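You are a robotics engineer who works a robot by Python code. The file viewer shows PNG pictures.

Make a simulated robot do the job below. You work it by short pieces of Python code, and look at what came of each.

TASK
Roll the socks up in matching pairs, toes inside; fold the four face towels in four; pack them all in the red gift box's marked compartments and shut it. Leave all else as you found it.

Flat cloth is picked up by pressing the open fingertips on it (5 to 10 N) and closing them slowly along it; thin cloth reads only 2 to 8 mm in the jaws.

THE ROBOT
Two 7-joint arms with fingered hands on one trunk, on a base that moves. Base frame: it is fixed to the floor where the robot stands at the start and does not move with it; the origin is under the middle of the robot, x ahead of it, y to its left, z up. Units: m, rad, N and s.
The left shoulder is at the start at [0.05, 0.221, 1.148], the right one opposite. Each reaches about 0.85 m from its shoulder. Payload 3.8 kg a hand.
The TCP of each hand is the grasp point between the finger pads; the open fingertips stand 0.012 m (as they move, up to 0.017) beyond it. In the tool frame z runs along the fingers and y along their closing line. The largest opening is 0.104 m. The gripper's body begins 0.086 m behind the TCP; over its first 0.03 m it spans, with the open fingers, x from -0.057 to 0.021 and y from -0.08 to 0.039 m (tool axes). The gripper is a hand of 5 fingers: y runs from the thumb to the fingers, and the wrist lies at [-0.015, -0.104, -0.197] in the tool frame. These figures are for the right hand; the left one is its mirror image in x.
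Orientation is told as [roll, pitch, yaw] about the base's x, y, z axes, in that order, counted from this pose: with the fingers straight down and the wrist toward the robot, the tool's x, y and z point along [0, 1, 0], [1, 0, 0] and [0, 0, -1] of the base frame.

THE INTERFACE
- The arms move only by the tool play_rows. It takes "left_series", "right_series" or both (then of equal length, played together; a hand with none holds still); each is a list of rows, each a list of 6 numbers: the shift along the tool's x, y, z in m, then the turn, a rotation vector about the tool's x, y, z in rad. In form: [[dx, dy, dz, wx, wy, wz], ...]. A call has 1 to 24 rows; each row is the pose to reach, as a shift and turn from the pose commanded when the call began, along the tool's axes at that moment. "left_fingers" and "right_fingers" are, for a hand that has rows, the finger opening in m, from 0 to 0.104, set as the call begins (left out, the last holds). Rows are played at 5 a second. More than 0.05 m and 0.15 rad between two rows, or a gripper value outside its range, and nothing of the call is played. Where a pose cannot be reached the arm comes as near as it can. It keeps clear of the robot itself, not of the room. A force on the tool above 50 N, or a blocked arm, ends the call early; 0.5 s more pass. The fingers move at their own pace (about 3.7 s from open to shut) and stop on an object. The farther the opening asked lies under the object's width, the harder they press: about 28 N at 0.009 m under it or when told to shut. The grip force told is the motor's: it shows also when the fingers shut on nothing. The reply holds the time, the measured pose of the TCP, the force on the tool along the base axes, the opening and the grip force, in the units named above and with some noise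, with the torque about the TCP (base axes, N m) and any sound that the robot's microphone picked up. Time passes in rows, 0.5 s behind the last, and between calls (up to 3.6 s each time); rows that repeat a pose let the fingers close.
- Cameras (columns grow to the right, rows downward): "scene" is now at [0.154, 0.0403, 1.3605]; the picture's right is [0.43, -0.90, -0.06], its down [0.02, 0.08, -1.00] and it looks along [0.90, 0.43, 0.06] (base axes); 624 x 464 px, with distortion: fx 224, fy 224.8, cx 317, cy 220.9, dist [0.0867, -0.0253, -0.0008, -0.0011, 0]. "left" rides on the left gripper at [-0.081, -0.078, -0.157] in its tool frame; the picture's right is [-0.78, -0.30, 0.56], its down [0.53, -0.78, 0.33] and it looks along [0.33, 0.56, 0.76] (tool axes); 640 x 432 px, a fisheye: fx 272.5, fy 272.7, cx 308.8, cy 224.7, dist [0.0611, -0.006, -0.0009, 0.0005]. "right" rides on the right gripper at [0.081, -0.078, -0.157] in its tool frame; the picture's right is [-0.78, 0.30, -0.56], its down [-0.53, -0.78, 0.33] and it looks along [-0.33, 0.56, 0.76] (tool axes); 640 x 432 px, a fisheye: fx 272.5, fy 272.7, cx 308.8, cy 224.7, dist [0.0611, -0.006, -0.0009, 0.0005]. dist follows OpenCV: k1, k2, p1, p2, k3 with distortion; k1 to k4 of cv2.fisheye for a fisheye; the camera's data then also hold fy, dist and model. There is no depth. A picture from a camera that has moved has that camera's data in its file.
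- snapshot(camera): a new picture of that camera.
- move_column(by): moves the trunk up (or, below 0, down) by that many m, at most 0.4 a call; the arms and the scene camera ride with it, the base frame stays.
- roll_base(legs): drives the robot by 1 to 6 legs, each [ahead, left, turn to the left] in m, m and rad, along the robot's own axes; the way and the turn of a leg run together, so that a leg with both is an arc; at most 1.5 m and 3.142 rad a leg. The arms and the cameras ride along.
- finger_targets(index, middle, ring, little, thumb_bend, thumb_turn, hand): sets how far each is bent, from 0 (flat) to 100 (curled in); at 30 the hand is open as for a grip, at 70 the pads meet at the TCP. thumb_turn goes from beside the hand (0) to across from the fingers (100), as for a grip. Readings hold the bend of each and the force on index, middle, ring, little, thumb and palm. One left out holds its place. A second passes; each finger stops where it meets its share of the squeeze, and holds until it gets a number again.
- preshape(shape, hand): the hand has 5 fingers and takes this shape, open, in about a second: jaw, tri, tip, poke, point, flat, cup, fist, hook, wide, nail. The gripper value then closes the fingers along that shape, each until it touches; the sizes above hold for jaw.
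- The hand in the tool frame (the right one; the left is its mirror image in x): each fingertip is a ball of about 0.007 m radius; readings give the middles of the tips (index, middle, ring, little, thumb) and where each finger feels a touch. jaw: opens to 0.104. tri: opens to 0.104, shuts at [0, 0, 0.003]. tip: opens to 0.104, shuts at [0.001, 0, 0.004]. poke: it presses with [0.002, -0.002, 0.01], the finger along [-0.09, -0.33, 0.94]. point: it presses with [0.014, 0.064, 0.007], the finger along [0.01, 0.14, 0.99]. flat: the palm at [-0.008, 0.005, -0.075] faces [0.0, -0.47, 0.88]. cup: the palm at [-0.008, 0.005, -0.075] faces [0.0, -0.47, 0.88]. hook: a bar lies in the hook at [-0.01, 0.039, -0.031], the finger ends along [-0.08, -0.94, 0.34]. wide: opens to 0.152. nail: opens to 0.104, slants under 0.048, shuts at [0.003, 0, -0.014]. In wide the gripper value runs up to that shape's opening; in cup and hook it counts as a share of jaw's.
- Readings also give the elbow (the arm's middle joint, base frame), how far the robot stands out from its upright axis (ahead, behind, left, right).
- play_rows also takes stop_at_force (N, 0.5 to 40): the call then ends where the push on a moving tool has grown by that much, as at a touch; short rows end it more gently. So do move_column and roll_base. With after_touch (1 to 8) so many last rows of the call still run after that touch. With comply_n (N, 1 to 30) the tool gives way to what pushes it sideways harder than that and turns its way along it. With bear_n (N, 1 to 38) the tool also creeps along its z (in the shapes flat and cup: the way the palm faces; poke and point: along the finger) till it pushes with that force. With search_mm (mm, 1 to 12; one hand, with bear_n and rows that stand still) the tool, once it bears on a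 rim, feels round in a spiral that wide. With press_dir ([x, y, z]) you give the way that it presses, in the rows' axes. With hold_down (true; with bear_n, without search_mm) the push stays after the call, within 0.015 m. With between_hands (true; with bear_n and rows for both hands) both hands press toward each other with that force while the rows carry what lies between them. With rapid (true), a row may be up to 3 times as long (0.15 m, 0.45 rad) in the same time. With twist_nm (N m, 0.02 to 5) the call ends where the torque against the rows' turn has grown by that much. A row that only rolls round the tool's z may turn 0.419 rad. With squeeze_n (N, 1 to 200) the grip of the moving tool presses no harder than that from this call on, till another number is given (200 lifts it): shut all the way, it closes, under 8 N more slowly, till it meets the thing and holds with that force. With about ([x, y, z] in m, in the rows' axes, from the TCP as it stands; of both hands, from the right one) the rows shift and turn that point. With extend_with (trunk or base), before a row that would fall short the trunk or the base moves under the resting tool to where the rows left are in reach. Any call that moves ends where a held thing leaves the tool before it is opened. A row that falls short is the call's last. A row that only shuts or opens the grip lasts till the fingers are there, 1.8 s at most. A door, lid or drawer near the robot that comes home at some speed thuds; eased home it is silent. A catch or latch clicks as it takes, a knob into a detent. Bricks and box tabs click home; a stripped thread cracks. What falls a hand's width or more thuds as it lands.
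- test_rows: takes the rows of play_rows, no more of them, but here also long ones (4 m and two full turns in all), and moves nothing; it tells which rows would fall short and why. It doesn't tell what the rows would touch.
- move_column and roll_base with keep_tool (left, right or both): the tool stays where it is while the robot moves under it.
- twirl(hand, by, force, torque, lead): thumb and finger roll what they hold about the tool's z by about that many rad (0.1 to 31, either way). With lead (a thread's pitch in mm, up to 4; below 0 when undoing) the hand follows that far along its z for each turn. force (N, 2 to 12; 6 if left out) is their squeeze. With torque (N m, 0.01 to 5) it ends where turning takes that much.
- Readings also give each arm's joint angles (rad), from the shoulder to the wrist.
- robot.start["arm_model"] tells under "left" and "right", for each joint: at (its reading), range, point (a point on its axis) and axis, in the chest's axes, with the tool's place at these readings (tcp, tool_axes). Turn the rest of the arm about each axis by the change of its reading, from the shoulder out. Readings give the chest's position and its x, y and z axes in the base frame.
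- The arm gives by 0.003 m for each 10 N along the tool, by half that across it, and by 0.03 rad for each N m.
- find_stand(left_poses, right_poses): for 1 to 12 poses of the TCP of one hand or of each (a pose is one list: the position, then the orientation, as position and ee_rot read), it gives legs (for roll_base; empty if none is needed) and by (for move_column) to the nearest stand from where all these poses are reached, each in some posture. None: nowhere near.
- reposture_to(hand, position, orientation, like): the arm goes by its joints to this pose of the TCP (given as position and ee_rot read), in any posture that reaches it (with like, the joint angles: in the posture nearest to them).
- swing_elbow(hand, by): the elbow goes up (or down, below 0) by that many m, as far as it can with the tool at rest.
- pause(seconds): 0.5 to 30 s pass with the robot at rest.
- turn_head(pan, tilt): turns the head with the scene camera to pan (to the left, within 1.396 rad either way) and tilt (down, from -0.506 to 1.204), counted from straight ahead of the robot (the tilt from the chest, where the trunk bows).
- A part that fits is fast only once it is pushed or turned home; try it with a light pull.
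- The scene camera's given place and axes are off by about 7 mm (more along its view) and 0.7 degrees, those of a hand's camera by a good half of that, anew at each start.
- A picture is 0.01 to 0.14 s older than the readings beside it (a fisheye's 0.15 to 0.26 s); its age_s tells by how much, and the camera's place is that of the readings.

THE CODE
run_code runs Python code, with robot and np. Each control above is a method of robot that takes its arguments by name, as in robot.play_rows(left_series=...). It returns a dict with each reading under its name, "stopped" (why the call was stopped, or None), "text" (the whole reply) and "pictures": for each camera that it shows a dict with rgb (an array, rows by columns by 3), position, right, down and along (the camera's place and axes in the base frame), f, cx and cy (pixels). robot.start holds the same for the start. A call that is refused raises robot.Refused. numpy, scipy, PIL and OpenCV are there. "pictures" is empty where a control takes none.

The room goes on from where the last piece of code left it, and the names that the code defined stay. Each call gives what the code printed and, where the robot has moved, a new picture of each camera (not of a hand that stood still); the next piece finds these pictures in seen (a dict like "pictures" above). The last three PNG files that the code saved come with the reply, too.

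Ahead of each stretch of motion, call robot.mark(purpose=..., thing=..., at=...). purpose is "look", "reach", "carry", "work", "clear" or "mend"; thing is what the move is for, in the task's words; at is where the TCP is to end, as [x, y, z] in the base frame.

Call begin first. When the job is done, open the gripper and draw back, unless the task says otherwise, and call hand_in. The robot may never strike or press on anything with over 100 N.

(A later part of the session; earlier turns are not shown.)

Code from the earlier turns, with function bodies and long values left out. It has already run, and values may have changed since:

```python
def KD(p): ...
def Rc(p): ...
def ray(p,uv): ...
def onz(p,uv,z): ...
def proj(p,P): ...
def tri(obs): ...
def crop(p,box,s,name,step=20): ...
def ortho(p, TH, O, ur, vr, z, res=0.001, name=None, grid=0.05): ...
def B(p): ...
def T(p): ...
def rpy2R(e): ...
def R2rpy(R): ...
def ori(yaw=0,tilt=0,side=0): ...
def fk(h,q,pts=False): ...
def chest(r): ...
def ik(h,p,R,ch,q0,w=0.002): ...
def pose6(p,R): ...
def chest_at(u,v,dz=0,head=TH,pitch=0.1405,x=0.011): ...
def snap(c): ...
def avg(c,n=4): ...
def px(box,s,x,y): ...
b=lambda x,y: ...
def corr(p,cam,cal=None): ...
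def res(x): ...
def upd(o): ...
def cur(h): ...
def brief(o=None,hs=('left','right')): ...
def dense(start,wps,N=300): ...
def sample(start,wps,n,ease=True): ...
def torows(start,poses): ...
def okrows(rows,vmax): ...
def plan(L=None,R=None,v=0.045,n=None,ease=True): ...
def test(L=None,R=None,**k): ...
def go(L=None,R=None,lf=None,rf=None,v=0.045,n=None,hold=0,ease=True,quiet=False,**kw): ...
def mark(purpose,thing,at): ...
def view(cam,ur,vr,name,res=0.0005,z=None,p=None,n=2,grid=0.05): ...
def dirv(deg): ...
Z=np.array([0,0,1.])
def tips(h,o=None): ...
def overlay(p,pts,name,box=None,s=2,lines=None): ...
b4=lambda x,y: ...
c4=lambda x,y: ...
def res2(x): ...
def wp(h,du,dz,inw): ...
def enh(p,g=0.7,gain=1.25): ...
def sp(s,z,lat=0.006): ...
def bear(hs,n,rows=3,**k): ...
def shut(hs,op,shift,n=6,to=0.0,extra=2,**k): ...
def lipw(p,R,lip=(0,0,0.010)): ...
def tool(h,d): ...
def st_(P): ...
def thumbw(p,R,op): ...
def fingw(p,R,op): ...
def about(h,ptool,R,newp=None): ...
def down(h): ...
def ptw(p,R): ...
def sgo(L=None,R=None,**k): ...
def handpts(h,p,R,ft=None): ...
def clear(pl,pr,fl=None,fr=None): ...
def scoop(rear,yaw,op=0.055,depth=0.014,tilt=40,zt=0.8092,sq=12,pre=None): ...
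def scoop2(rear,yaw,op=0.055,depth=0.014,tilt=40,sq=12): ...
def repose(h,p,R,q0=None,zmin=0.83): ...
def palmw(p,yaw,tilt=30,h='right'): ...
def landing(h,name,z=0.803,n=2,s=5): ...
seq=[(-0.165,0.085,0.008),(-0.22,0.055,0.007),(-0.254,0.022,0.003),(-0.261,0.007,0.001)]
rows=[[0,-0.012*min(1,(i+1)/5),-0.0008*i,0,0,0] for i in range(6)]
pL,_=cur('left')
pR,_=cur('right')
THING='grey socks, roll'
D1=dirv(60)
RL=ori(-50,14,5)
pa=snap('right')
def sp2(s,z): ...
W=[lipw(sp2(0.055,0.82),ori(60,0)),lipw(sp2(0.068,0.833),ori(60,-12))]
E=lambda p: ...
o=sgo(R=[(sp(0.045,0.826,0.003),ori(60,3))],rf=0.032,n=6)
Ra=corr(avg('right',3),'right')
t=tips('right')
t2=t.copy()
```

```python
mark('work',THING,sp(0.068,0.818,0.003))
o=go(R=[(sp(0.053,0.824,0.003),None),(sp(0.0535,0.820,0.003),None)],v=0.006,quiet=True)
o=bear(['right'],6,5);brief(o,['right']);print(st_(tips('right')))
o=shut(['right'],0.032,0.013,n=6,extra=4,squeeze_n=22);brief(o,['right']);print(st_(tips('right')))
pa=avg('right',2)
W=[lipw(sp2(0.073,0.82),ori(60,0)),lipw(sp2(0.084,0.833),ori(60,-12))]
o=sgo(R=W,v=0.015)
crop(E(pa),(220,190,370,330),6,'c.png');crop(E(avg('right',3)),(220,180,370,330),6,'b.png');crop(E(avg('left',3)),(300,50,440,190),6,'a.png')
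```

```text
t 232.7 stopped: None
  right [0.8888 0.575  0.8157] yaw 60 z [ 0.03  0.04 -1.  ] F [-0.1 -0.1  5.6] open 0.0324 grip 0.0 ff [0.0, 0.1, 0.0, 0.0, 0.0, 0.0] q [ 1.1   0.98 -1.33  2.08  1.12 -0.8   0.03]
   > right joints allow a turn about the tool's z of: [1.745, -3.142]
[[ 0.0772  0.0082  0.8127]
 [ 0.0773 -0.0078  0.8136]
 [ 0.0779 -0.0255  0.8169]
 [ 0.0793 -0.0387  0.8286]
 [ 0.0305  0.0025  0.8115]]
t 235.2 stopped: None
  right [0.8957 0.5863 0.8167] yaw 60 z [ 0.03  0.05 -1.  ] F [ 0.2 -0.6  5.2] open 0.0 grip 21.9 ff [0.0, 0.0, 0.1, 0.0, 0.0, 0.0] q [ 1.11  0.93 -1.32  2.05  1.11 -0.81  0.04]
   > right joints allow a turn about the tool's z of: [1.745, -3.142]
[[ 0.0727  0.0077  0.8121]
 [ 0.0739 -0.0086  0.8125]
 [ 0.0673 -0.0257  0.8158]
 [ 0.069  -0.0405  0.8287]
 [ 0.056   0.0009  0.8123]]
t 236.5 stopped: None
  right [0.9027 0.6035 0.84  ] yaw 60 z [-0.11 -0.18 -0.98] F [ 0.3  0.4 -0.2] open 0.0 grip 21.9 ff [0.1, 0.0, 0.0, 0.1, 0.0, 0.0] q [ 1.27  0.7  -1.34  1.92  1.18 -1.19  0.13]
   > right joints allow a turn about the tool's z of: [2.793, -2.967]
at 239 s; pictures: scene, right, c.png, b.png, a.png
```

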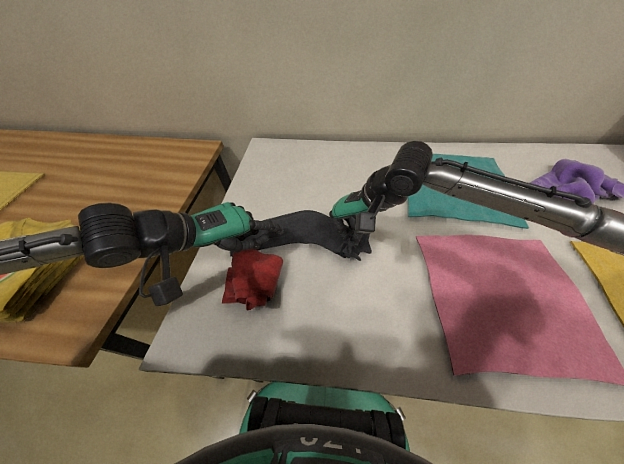

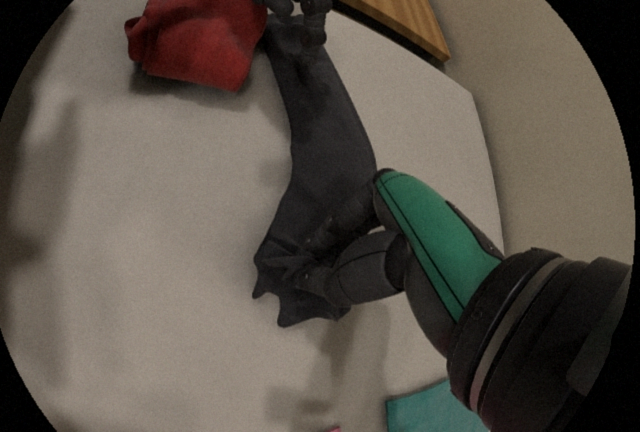

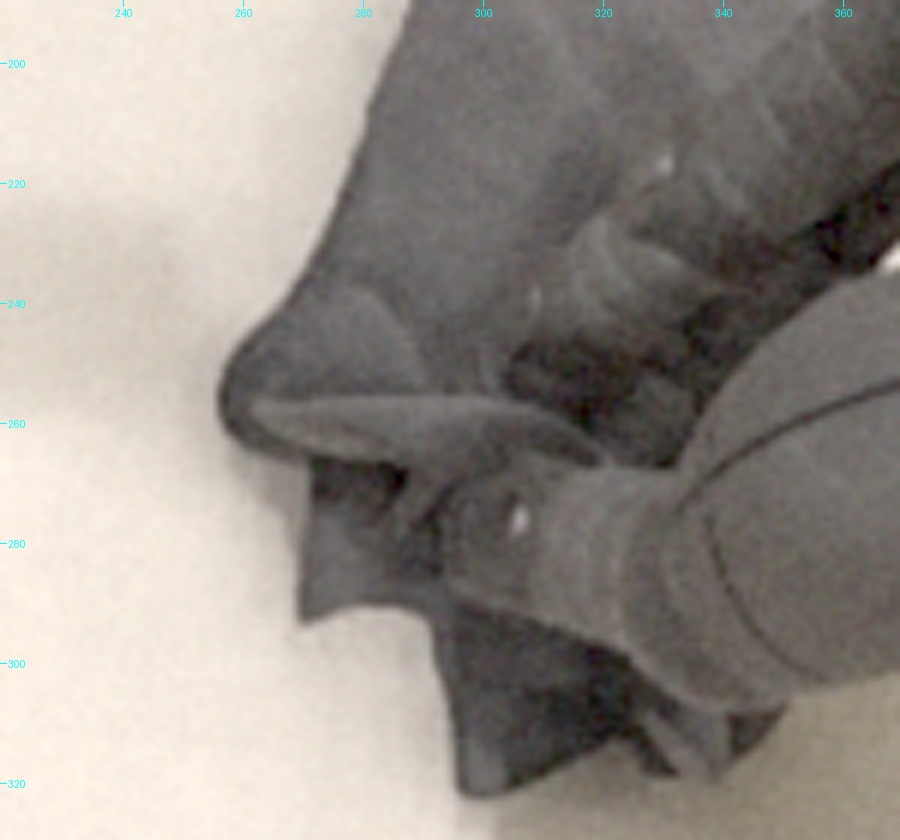

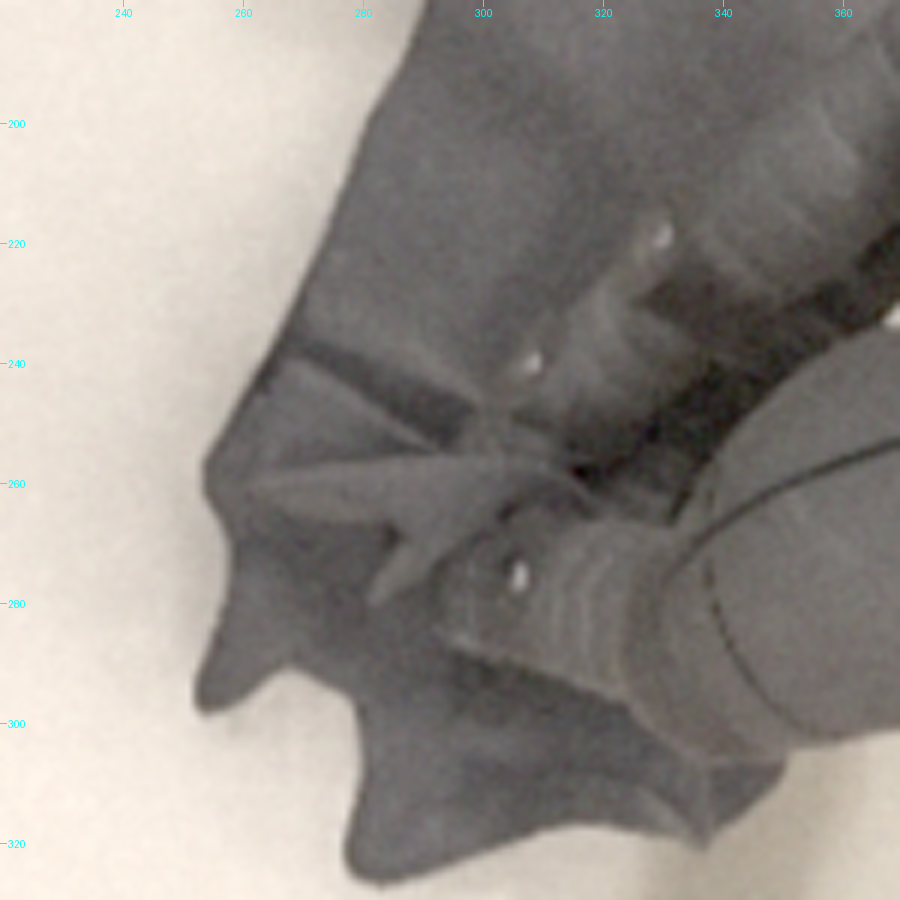

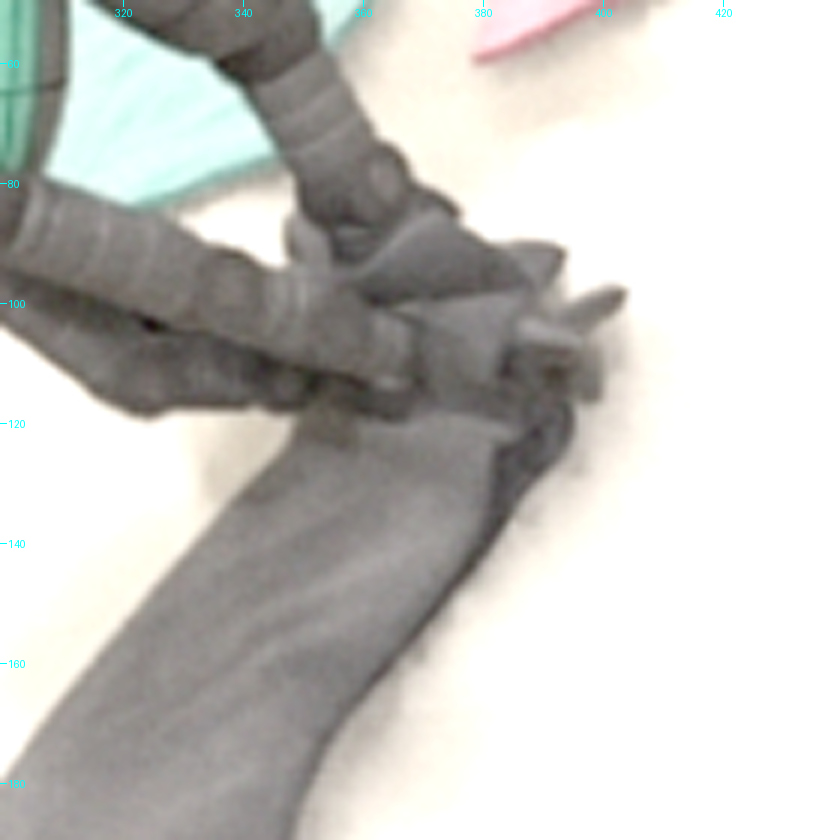

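```python
from PIL import Image
brief()
ims=[avg(c,2) for c in ('scene','left','right')]
for c,p in zip(('scene','left','right'),ims):
    Image.fromarray(np.asarray(p['rgb']).astype(np.uint8)).resize((int(p['rgb'].shape[1]*1.8),int(p['rgb'].shape[0]*1.8)),Image.LANCZOS).save(f'/tmp/{c}_now.png')
print(st_(tips('right')));print(st_(tips('left')))
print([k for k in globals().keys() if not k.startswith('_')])
```

```text
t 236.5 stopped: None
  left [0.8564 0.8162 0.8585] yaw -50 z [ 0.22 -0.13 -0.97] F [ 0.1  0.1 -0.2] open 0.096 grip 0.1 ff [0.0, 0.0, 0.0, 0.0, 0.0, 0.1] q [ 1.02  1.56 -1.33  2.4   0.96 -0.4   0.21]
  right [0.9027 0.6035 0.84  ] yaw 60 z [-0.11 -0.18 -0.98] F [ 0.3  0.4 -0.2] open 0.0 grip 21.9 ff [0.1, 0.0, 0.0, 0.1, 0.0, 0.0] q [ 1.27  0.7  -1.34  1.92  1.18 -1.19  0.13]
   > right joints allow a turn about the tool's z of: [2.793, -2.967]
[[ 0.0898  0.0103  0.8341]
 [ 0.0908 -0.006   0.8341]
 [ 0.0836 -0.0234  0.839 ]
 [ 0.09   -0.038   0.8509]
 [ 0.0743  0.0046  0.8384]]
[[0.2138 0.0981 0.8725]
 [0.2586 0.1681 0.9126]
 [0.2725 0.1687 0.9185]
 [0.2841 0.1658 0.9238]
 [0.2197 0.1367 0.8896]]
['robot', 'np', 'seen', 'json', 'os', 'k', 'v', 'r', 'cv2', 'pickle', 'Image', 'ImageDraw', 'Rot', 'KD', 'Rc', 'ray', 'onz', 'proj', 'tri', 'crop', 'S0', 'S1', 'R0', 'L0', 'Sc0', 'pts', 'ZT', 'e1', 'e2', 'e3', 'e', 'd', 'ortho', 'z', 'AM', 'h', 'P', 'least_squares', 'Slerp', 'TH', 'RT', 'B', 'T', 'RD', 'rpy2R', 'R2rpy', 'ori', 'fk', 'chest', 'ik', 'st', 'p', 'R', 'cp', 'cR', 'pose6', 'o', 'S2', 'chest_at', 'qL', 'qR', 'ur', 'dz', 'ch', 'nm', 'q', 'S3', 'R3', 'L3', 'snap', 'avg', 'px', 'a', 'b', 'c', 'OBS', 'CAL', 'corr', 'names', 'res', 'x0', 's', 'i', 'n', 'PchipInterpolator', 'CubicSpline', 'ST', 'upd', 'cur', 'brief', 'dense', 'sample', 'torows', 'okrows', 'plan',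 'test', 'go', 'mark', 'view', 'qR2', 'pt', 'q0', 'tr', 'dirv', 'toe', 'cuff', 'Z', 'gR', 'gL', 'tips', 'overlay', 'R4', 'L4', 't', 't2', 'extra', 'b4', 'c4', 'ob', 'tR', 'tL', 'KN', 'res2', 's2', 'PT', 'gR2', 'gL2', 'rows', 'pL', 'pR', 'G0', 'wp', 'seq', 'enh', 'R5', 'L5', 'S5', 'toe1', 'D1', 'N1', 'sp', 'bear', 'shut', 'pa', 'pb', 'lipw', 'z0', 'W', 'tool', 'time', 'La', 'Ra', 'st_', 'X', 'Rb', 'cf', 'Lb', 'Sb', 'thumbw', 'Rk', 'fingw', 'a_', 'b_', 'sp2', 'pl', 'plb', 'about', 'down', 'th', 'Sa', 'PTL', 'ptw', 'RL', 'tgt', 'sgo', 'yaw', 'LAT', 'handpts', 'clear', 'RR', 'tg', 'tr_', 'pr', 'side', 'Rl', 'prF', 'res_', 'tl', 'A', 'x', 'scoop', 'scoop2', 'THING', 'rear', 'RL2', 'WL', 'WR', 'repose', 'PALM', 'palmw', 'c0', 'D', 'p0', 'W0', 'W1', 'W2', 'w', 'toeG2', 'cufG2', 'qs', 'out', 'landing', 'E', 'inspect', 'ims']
at 239 s; pictures: scene_now.png, left_now.png, right_now.png
```

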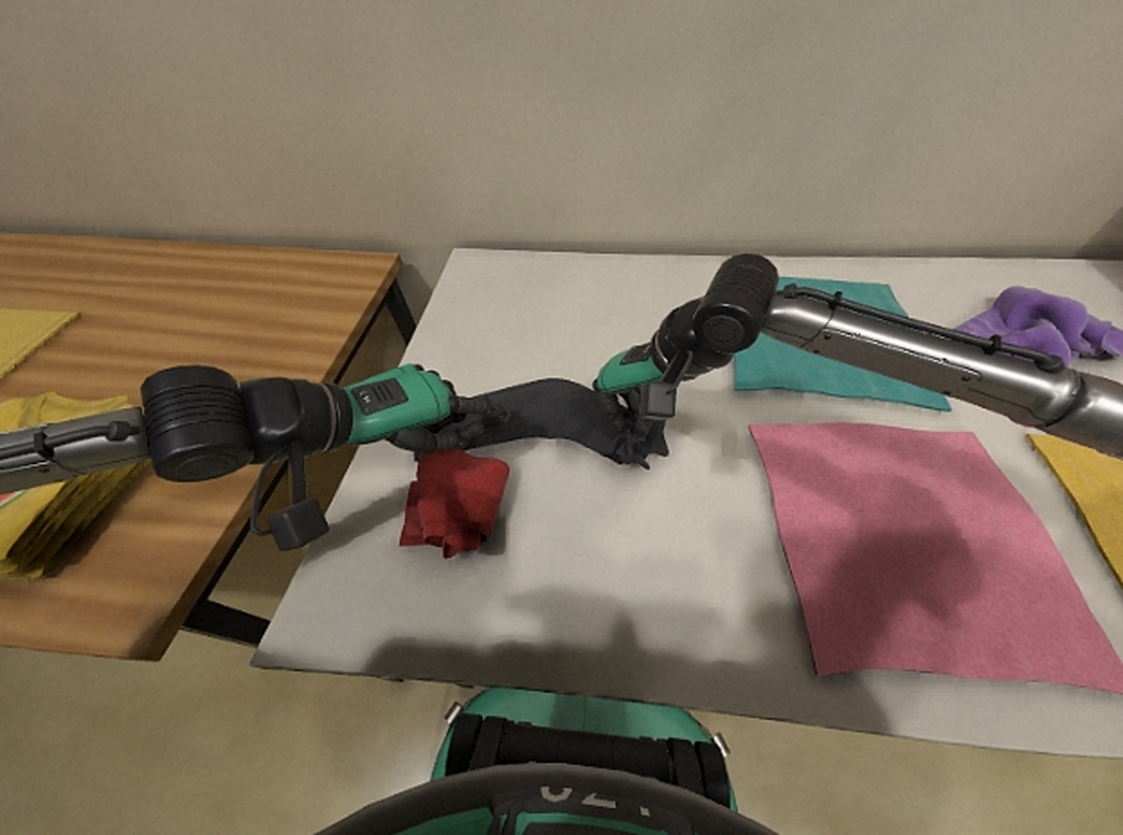

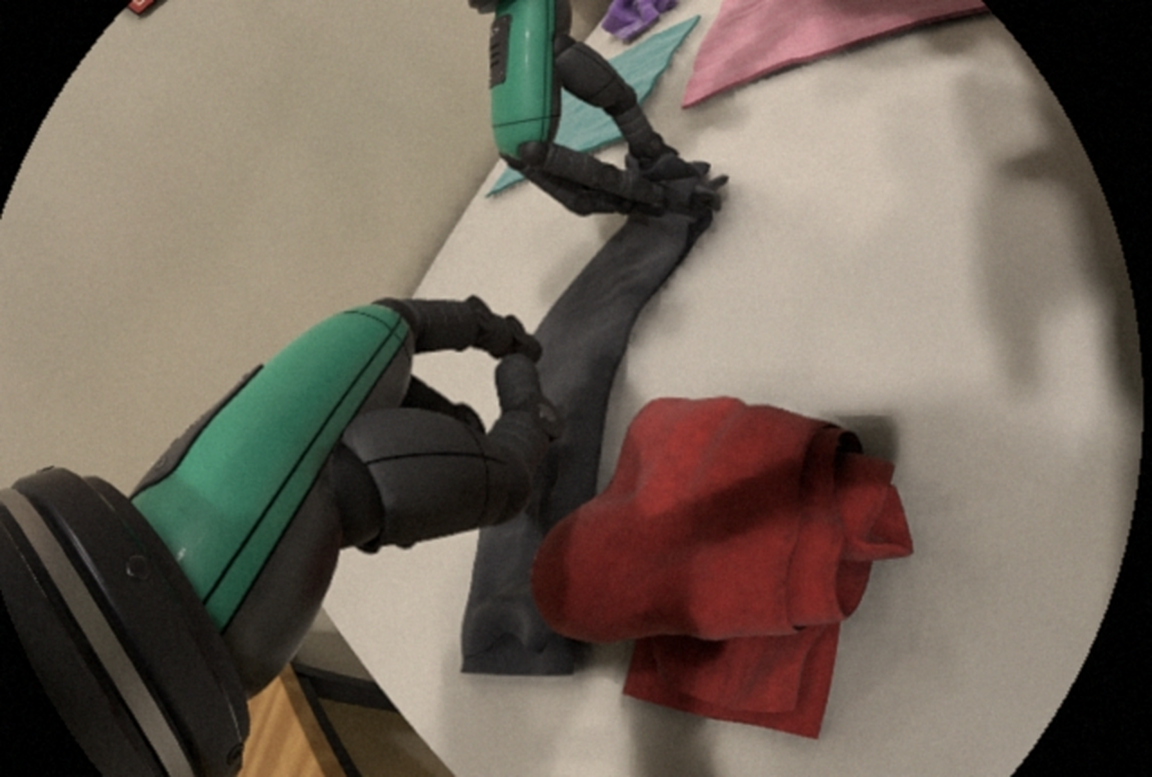

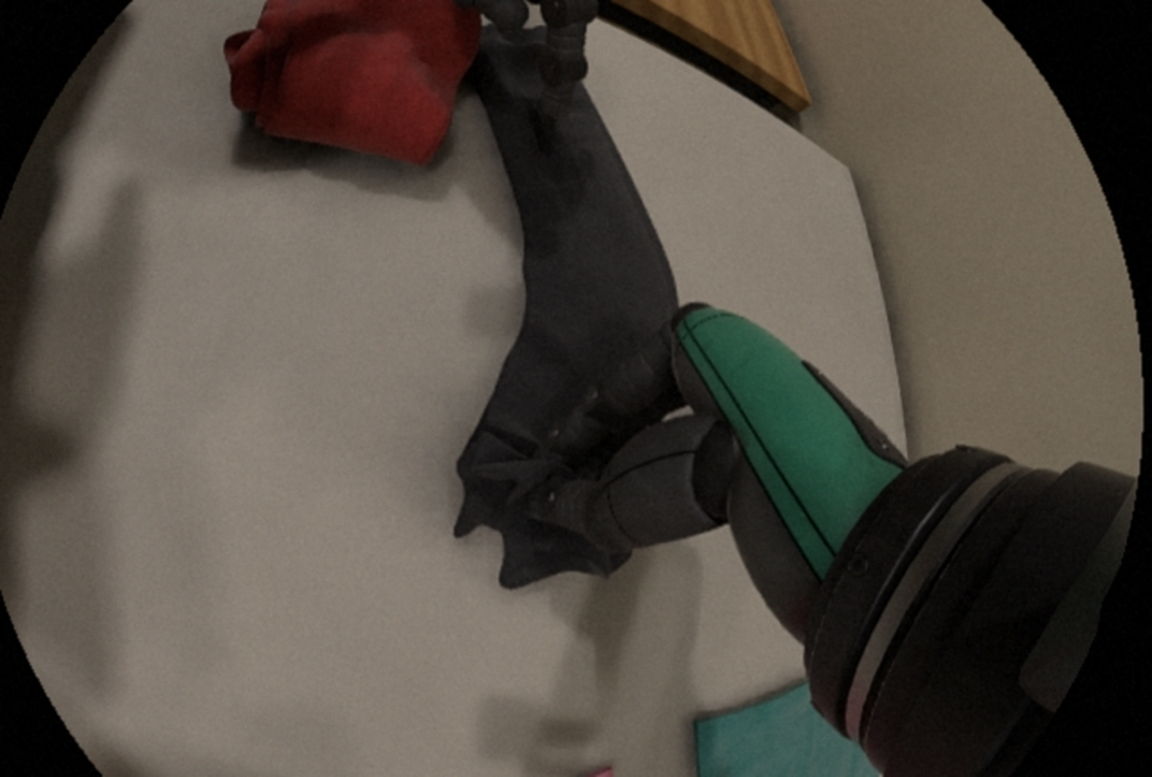

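```python
pR_=avg('right',6);pL_=avg('left',6)
crop(E(pR_),(220,190,400,350),6,'/tmp/a.png');crop(E(pL_),(310,50,450,170),7,'/tmp/b.png')
```

```text
at 239 s; pictures: a.png, b.png
```

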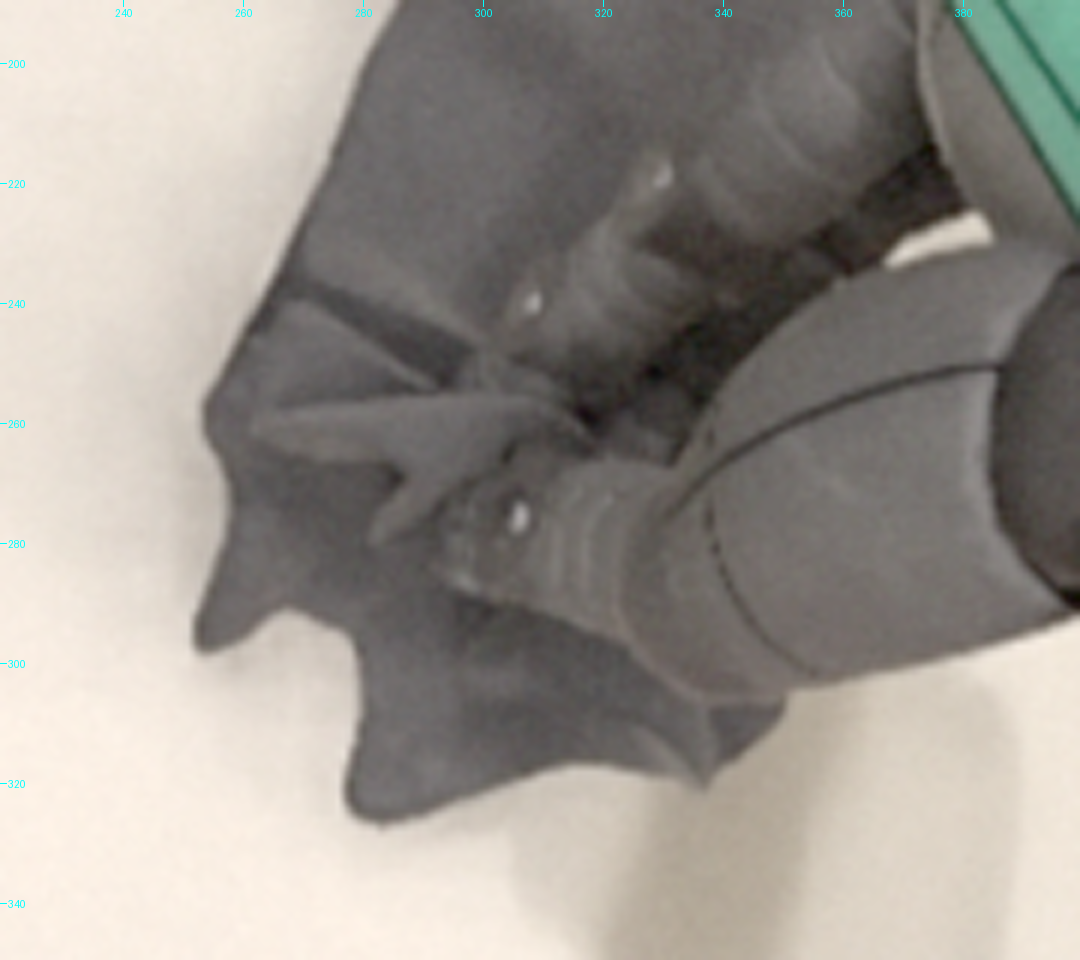

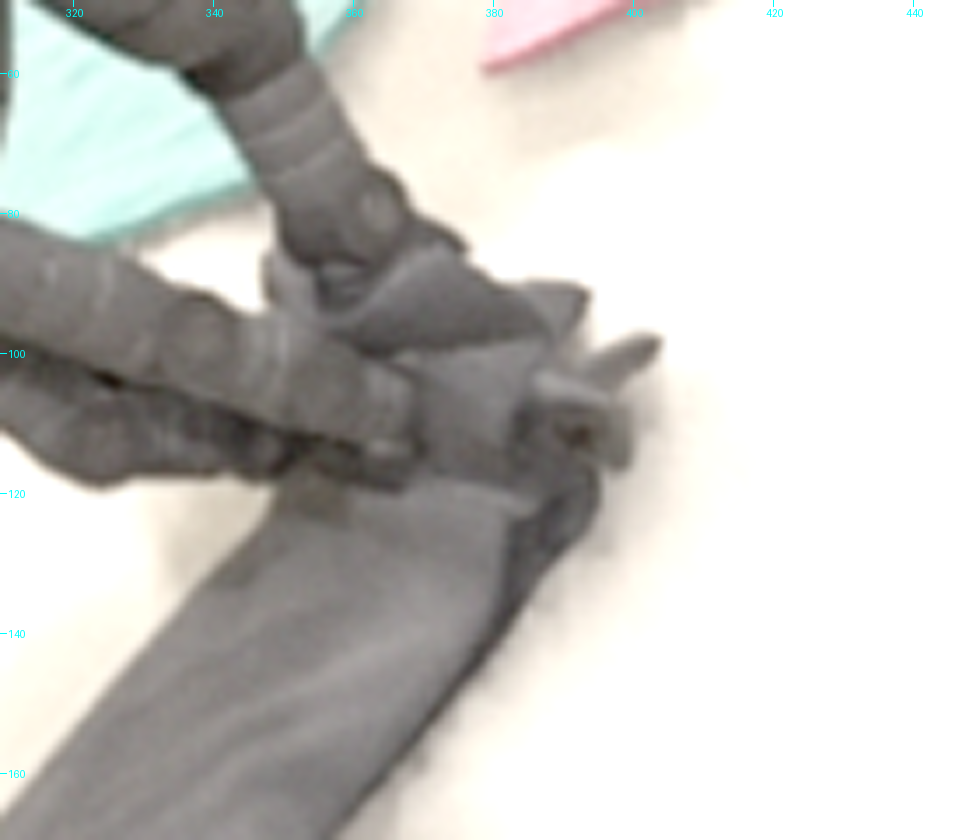

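```python
a=corr(pR_,'right');b=corr(pL_,'left')
for u1,u2 in [((253,297),(403,99)),((280,325),(392,92)),((262,261),(384,104)),((254,258),(398,114)),((337,320),(375,85)),((349,308),(348,88))]:
    r_=tri([(a,u1),(b,u2)]);print(u1,u2,r_ if not isinstance(r_,tuple) else (st_(T(r_[0])),r_[1:]))
```

```text
(253, 297) (403, 99) (array([[0.0496, 0.0208, 0.8033]]), ([0.0006, 0.0006],))
(280, 325) (392, 92) (array([[ 0.0393, -0.0116,  0.8019]]), ([0.0004, 0.0004],))
(262, 261) (384, 104) (array([[0.0765, 0.0318, 0.8235]]), ([0.002, 0.002],))
(254, 258) (398, 114) (array([[0.0757, 0.0364, 0.8063]]), ([0.0019, 0.0019],))
(337, 320) (375, 85) (array([[ 0.053 , -0.0353,  0.8248]]), ([0.0127, 0.0127],))
(349, 308) (348, 88) (array([[ 0.0723, -0.0429,  0.8383]]), ([0.001, 0.001],))
at 239 s; pictures: none, as the robot has not moved
```

```python
RL=ori(-50,14,5)
Rr=ori(60,-18)
tgtR=lipw(sp(0.128,0.823,0.002),Rr)
for s_,lat in [(0.10,0.032),(0.105,0.034),(0.11,0.034),(0.115,0.036)]:
    print(s_,lat,clear(ptw(sp(s_,0.83,lat),RL),tgtR))
print(st_(tgtR[0]))
mark('work',THING,tgtR[0])
o=sgo(R=[lipw(sp(0.108,0.834,0.003),ori(60,-20)),tgtR],L=[ptw(sp(0.16,0.868,0.07),RL)],v=0.015)
print(st_(tips('right')))
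pR_=avg('right',4);pL_=avg('left',4)
crop(E(pR_),(200,170,420,370),5,'/tmp/a.png');crop(E(pL_),(260,60,460,230),5,'/tmp/b.png')
```

```text
0.1 0.032 (np.float64(0.015), np.int64(3), np.int64(14))
0.105 0.034 (np.float64(0.014), np.int64(3), np.int64(14))
0.11 0.034 (np.float64(0.013), np.int64(3), np.int64(14))
0.115 0.036 (np.float64(0.014), np.int64(3), np.int64(14))
[[0.1311 0.002  0.8325]]
t 241.1 stopped: None
  left [0.8546 0.7567 0.8523] yaw -50 z [ 0.22 -0.13 -0.97] F [-0.1  0.2 -0.3] open 0.096 grip 0.3 ff [0.0, 0.0, 0.0, 0.0, 0.0, 0.0] q [ 1.07  1.36 -1.4   2.42  0.64 -0.56  0.52]
  right [0.9292 0.6414 0.8321] yaw 60 z [-0.16 -0.27 -0.95] F [0.4 0.  0.3] open 0.0 grip 22.5 ff [0.0, 0.0, 0.0, 0.0, 0.1, 0.1] q [ 1.32  0.47 -1.38  1.67  1.2  -1.29  0.1 ]
   > left joints allow a turn about the tool's z of: [0.175, -0.349]
   > right joints allow a turn about the tool's z of: [1.92, -1.745]
[[ 0.1351  0.0063  0.8258]
 [ 0.1363 -0.01    0.8257]
 [ 0.1297 -0.0275  0.8314]
 [ 0.1375 -0.042   0.8424]
 [ 0.1202  0.0004  0.8318]]
at 241 s; pictures: scene, right, left, a.png, b.png
```

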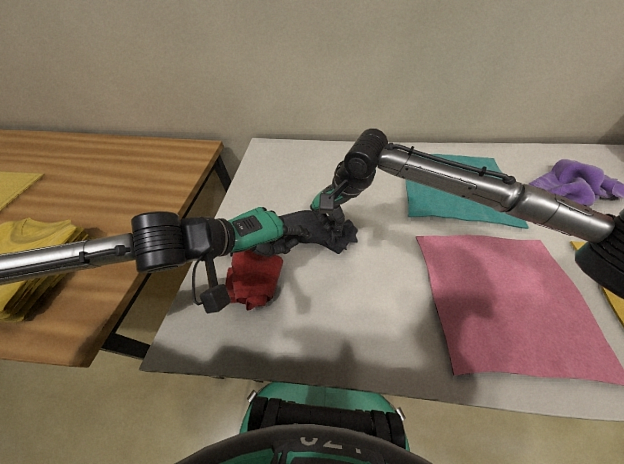

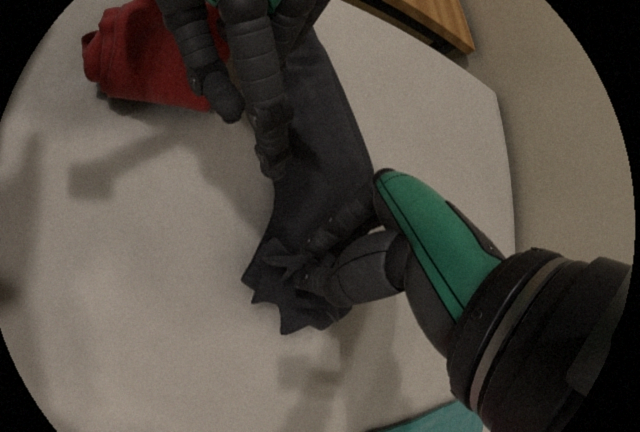

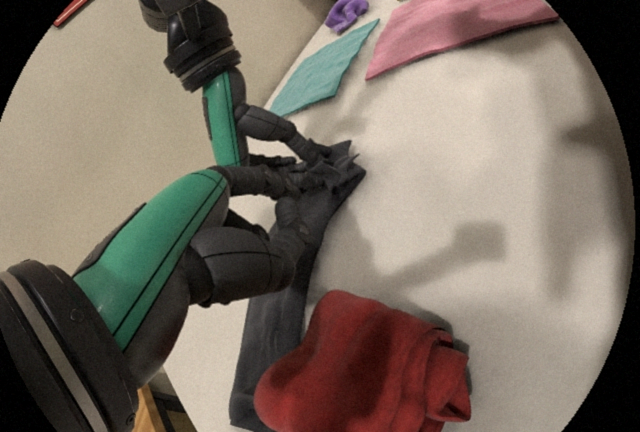

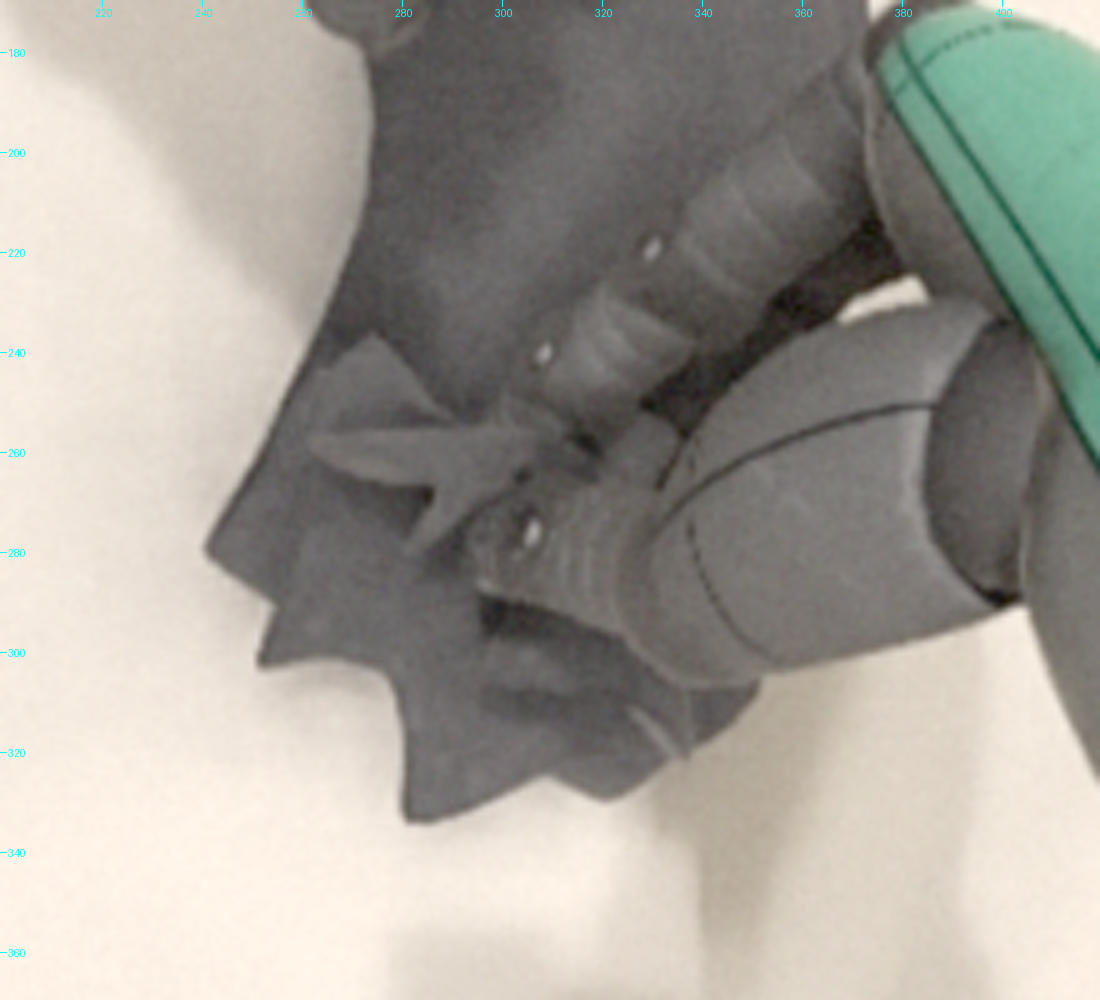

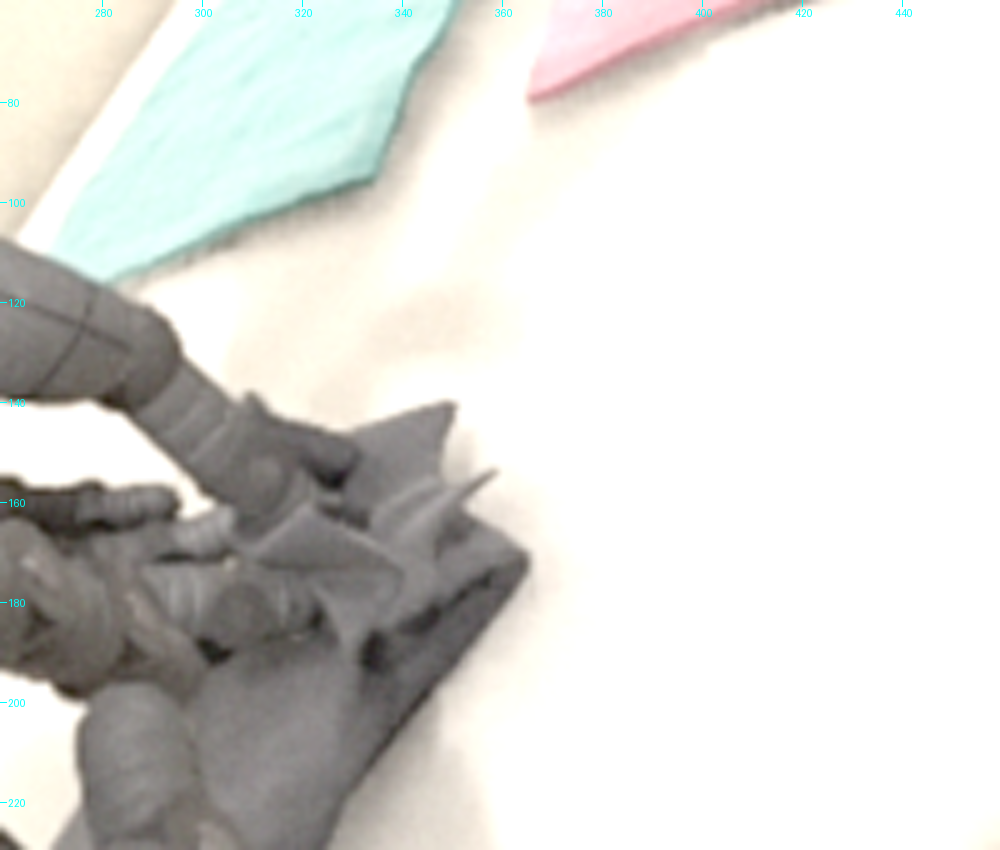

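```python
a=corr(pR_,'right');b=corr(pL_,'left')
for u1,u2 in [((252,302),(358,154)),((282,333),(350,141)),((241,279),(365,172)),((262,258),(340,175)),((274,238),(331,191)),((337,320),(331,151))]:
    r_=tri([(a,u1),(b,u2)]);print(u1,u2,(st_(T(r_[0])),r_[1:]))
view('scene',(0.72,1.1),(0.5,0.98),'/tmp/a.png',n=4)
im=Image.open('/tmp/a.png');im=Image.fromarray((255*(np.asarray(im)/255.)**0.55).astype(np.uint8));im.save('/tmp/a.png')
```

```text
(252, 302) (358, 154) (array([[0.0889, 0.0192, 0.8111]]), ([0.0007, 0.0007],))
(282, 333) (350, 141) (array([[ 0.0774, -0.0166,  0.8078]]), ([0.0006, 0.0006],))
(241, 279) (365, 172) (array([[0.0997, 0.0323, 0.7987]]), ([0.0004, 0.0004],))
(262, 258) (340, 175) (array([[0.1201, 0.0315, 0.8197]]), ([0.0003, 0.0003],))
(274, 238) (331, 191) (array([[0.1383, 0.0297, 0.8144]]), ([0.0001, 0.0001],))
(337, 320) (331, 151) (array([[ 0.1015, -0.0653,  0.7942]]), ([0.0066, 0.0066],))
at 241 s; pictures: a.png
```

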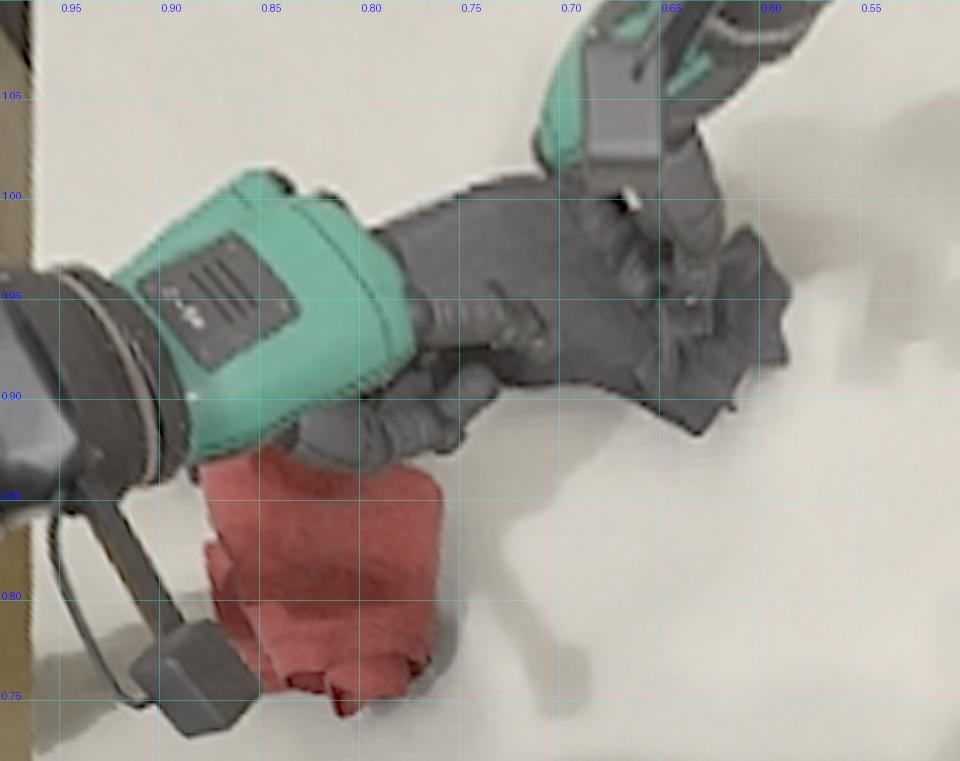

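```python
tg=ptw(sp(0.119,0.836,0.028),RL)
print(clear(tg,cur('right')),clear(ptw(sp(0.119,0.818,0.028),RL),cur('right')))
mark('work',THING,ptw(sp(0.119,0.818,0.028),RL)[0])
o=sgo(L=[ptw(sp(0.13,0.85,0.04),RL),tg],v=0.025,quiet=True)
o=go(L=[ptw(sp(0.119,0.808,0.028),RL)],v=0.005,ease=False,stop_at_force=3.0)
print(st_(tips('left'))[0])
pR_=avg('right',4);pL_=avg('left',4)
crop(E(pR_),(200,170,420,370),5,'/tmp/a.png');crop(E(pL_),(240,100,440,270),5,'/tmp/b.png')
```

```text
(np.float64(0.007), np.int64(3), np.int64(14)) (np.float64(0.008), np.int64(3), np.int64(3))
t 244.4 stopped: stopped in row 6 (left hand): the force on the tool changed by as much as was asked; the commanded pose now lies on the row's line, as far along as the tool got
  left [0.8703 0.7004 0.7991] yaw -50 z [ 0.23 -0.13 -0.97] F [-0.1 -0.3  1.7] open 0.096 grip 0.1 ff [0.0, 0.0, 0.0, 0.0, 0.0, 0.1] q [ 0.94  1.07 -1.4   2.26  0.38 -0.64  0.65]
   > left joints allow a turn about the tool's z of: [2.443, -2.094]
   > stopped in row 6 (left hand): the force on the tool changed by as much as was asked; the commanded pose now lies on the row's line, as far along as the tool got
[0.1185 0.0293 0.8135]
at 244 s; pictures: scene, left, a.png, b.png
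```

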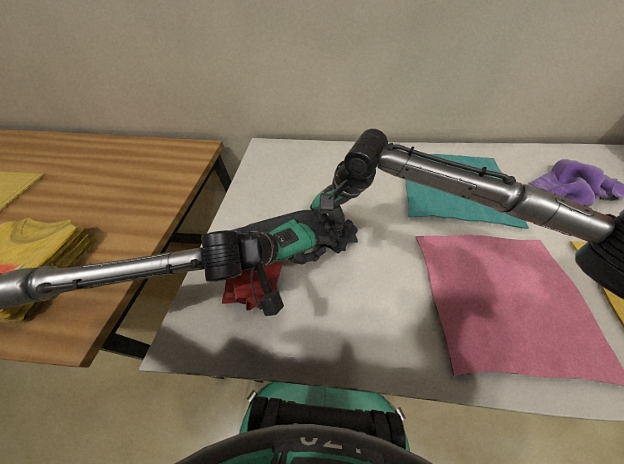

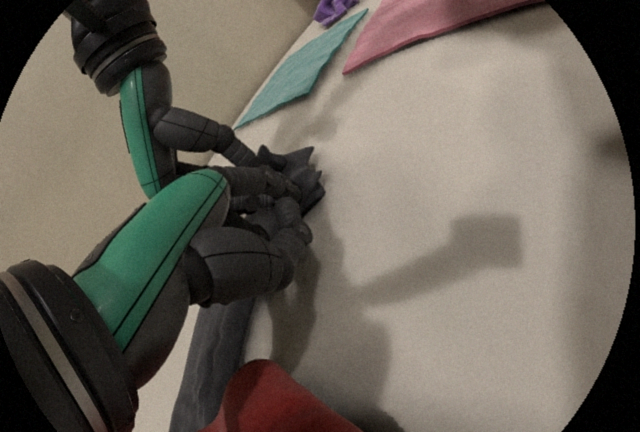

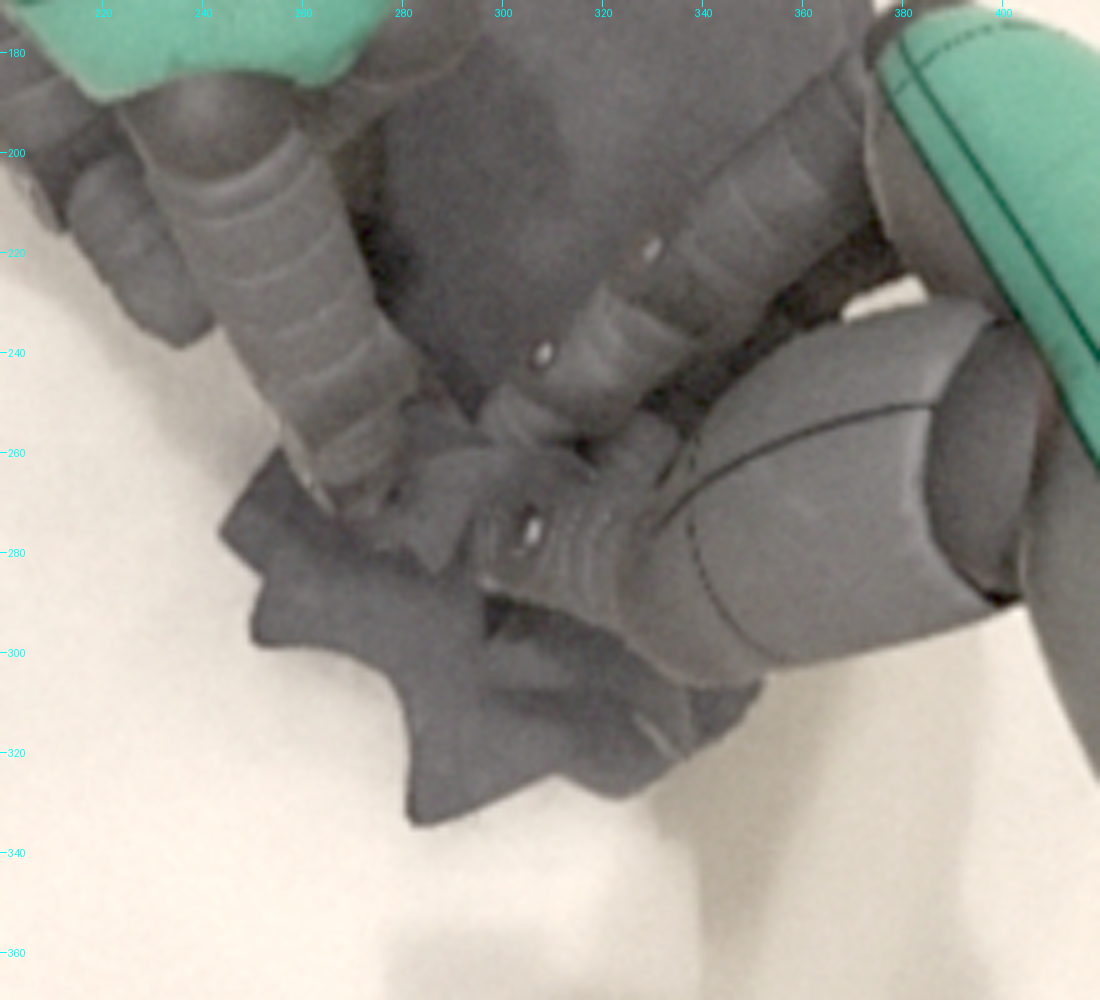

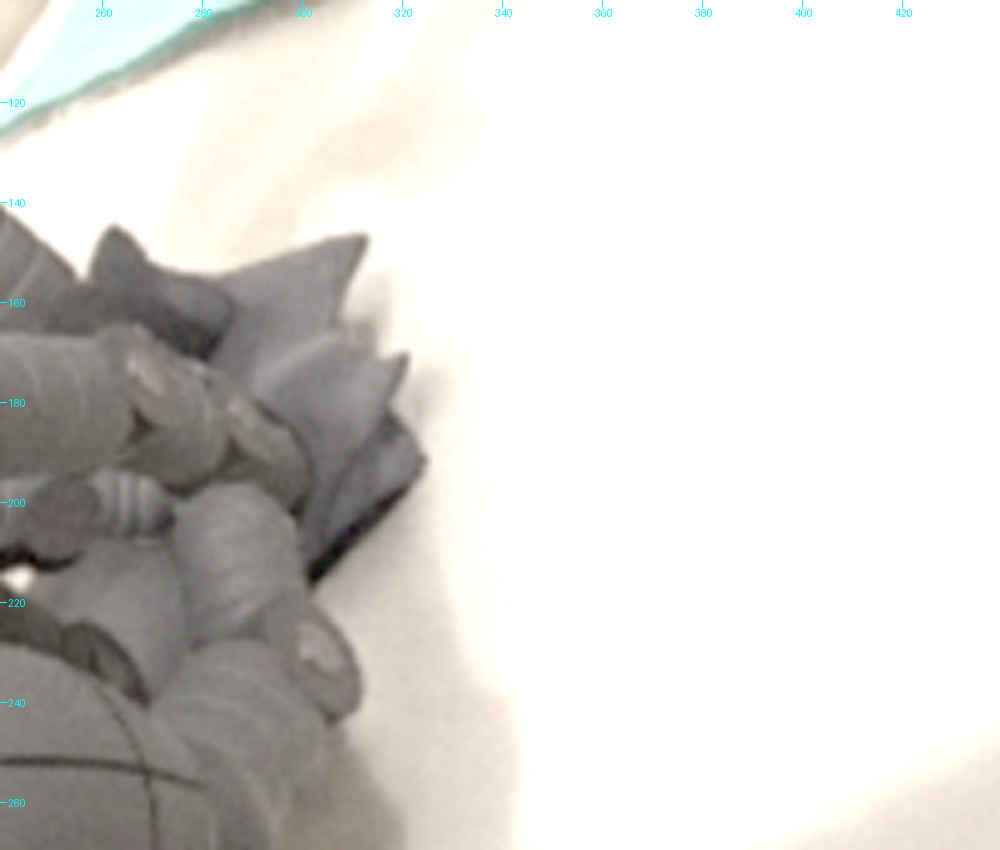

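```python
rear=sp(0.086,0,-0.005);Rk=ori(60,40);op=0.055
for pp in [thumbw(rear-D1*0.026+Z*0.831,Rk,op),thumbw(rear-D1*0.015+Z*0.809,Rk,op),thumbw(rear+D1*0.026+Z*0.809,Rk,0.006)]:
    print(clear(cur('left'),pp))
mark('clear',THING,tool('right',[0,0,-0.03]))
o=go(R=[(tool('right',[0,0.0,-0.004]),None)],rf=0.022,n=3,quiet=True)
p0=cur('right')[0]
o=scoop(rear,60,op,depth=0.026,pre=[(p0+Z*0.022-D1*0.002,ori(60,-8)),(sp(0.105,0.868,-0.004),ori(60,18))])
brief(o,['right']);print(st_(tips('right')))
pR_=avg('right',4);pL_=avg('left',4)
crop(E(pR_),(200,150,420,350),5,'/tmp/a.png');crop(E(pL_),(200,90,400,260),5,'/tmp/b.png')
```

```text
(np.float64(0.03), np.int64(3), np.int64(3))
(np.float64(0.018), np.int64(3), np.int64(3))
(np.float64(0.011), np.int64(3), np.int64(3))
t 250.3 stopped: stopped in row 4 (right hand): the force on the tool changed by as much as was asked; the commanded pose now lies on the row's line, as far along as the tool got
  right [0.9148 0.6054 0.835 ] yaw 60 z [ 0.32  0.56 -0.77] F [0.  0.2 0.4] open 0.0542 grip 0.1 ff [0.0, 0.0, 0.0, 0.0, 0.3, 0.1] q [ 0.53  0.98 -0.93  1.99  2.04 -0.22 -1.2 ]
   > right_touch: [-, -, -, -, [0.0038, -0.0396, 0.012]]
   > right joints allow a turn about the tool's z of: [0.175, -4.712]
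   > stopped in row 4 (right hand): the force on the tool changed by as much as was asked; the commanded pose now lies on the row's line, as far along as the tool got
t 250.3 stopped: stopped in row 4 (right hand): the force on the tool changed by as much as was asked; the commanded pose now lies on the row's line, as far along as the tool got
  right [0.9148 0.6054 0.835 ] yaw 60 z [ 0.32  0.56 -0.77] F [0.  0.2 0.4] open 0.0542 grip 0.1 ff [0.0, 0.0, 0.0, 0.0, 0.3, 0.1] q [ 0.53  0.98 -0.93  1.99  2.04 -0.22 -1.2 ]
   > right_touch: [-, -, -, -, [0.0038, -0.0396, 0.012]]
   > right joints allow a turn about the tool's z of: [0.175, -4.712]
   > stopped in row 4 (right hand): the force on the tool changed by as much as was asked; the commanded pose now lies on the row's line, as far along as the tool got
[[ 0.1213  0.0011  0.8535]
 [ 0.1218 -0.0158  0.8535]
 [ 0.1201 -0.0322  0.8575]
 [ 0.1135 -0.0481  0.8676]
 [ 0.0687 -0.005   0.8105]]
at 250 s; pictures: scene, right, a.png, b.png
```

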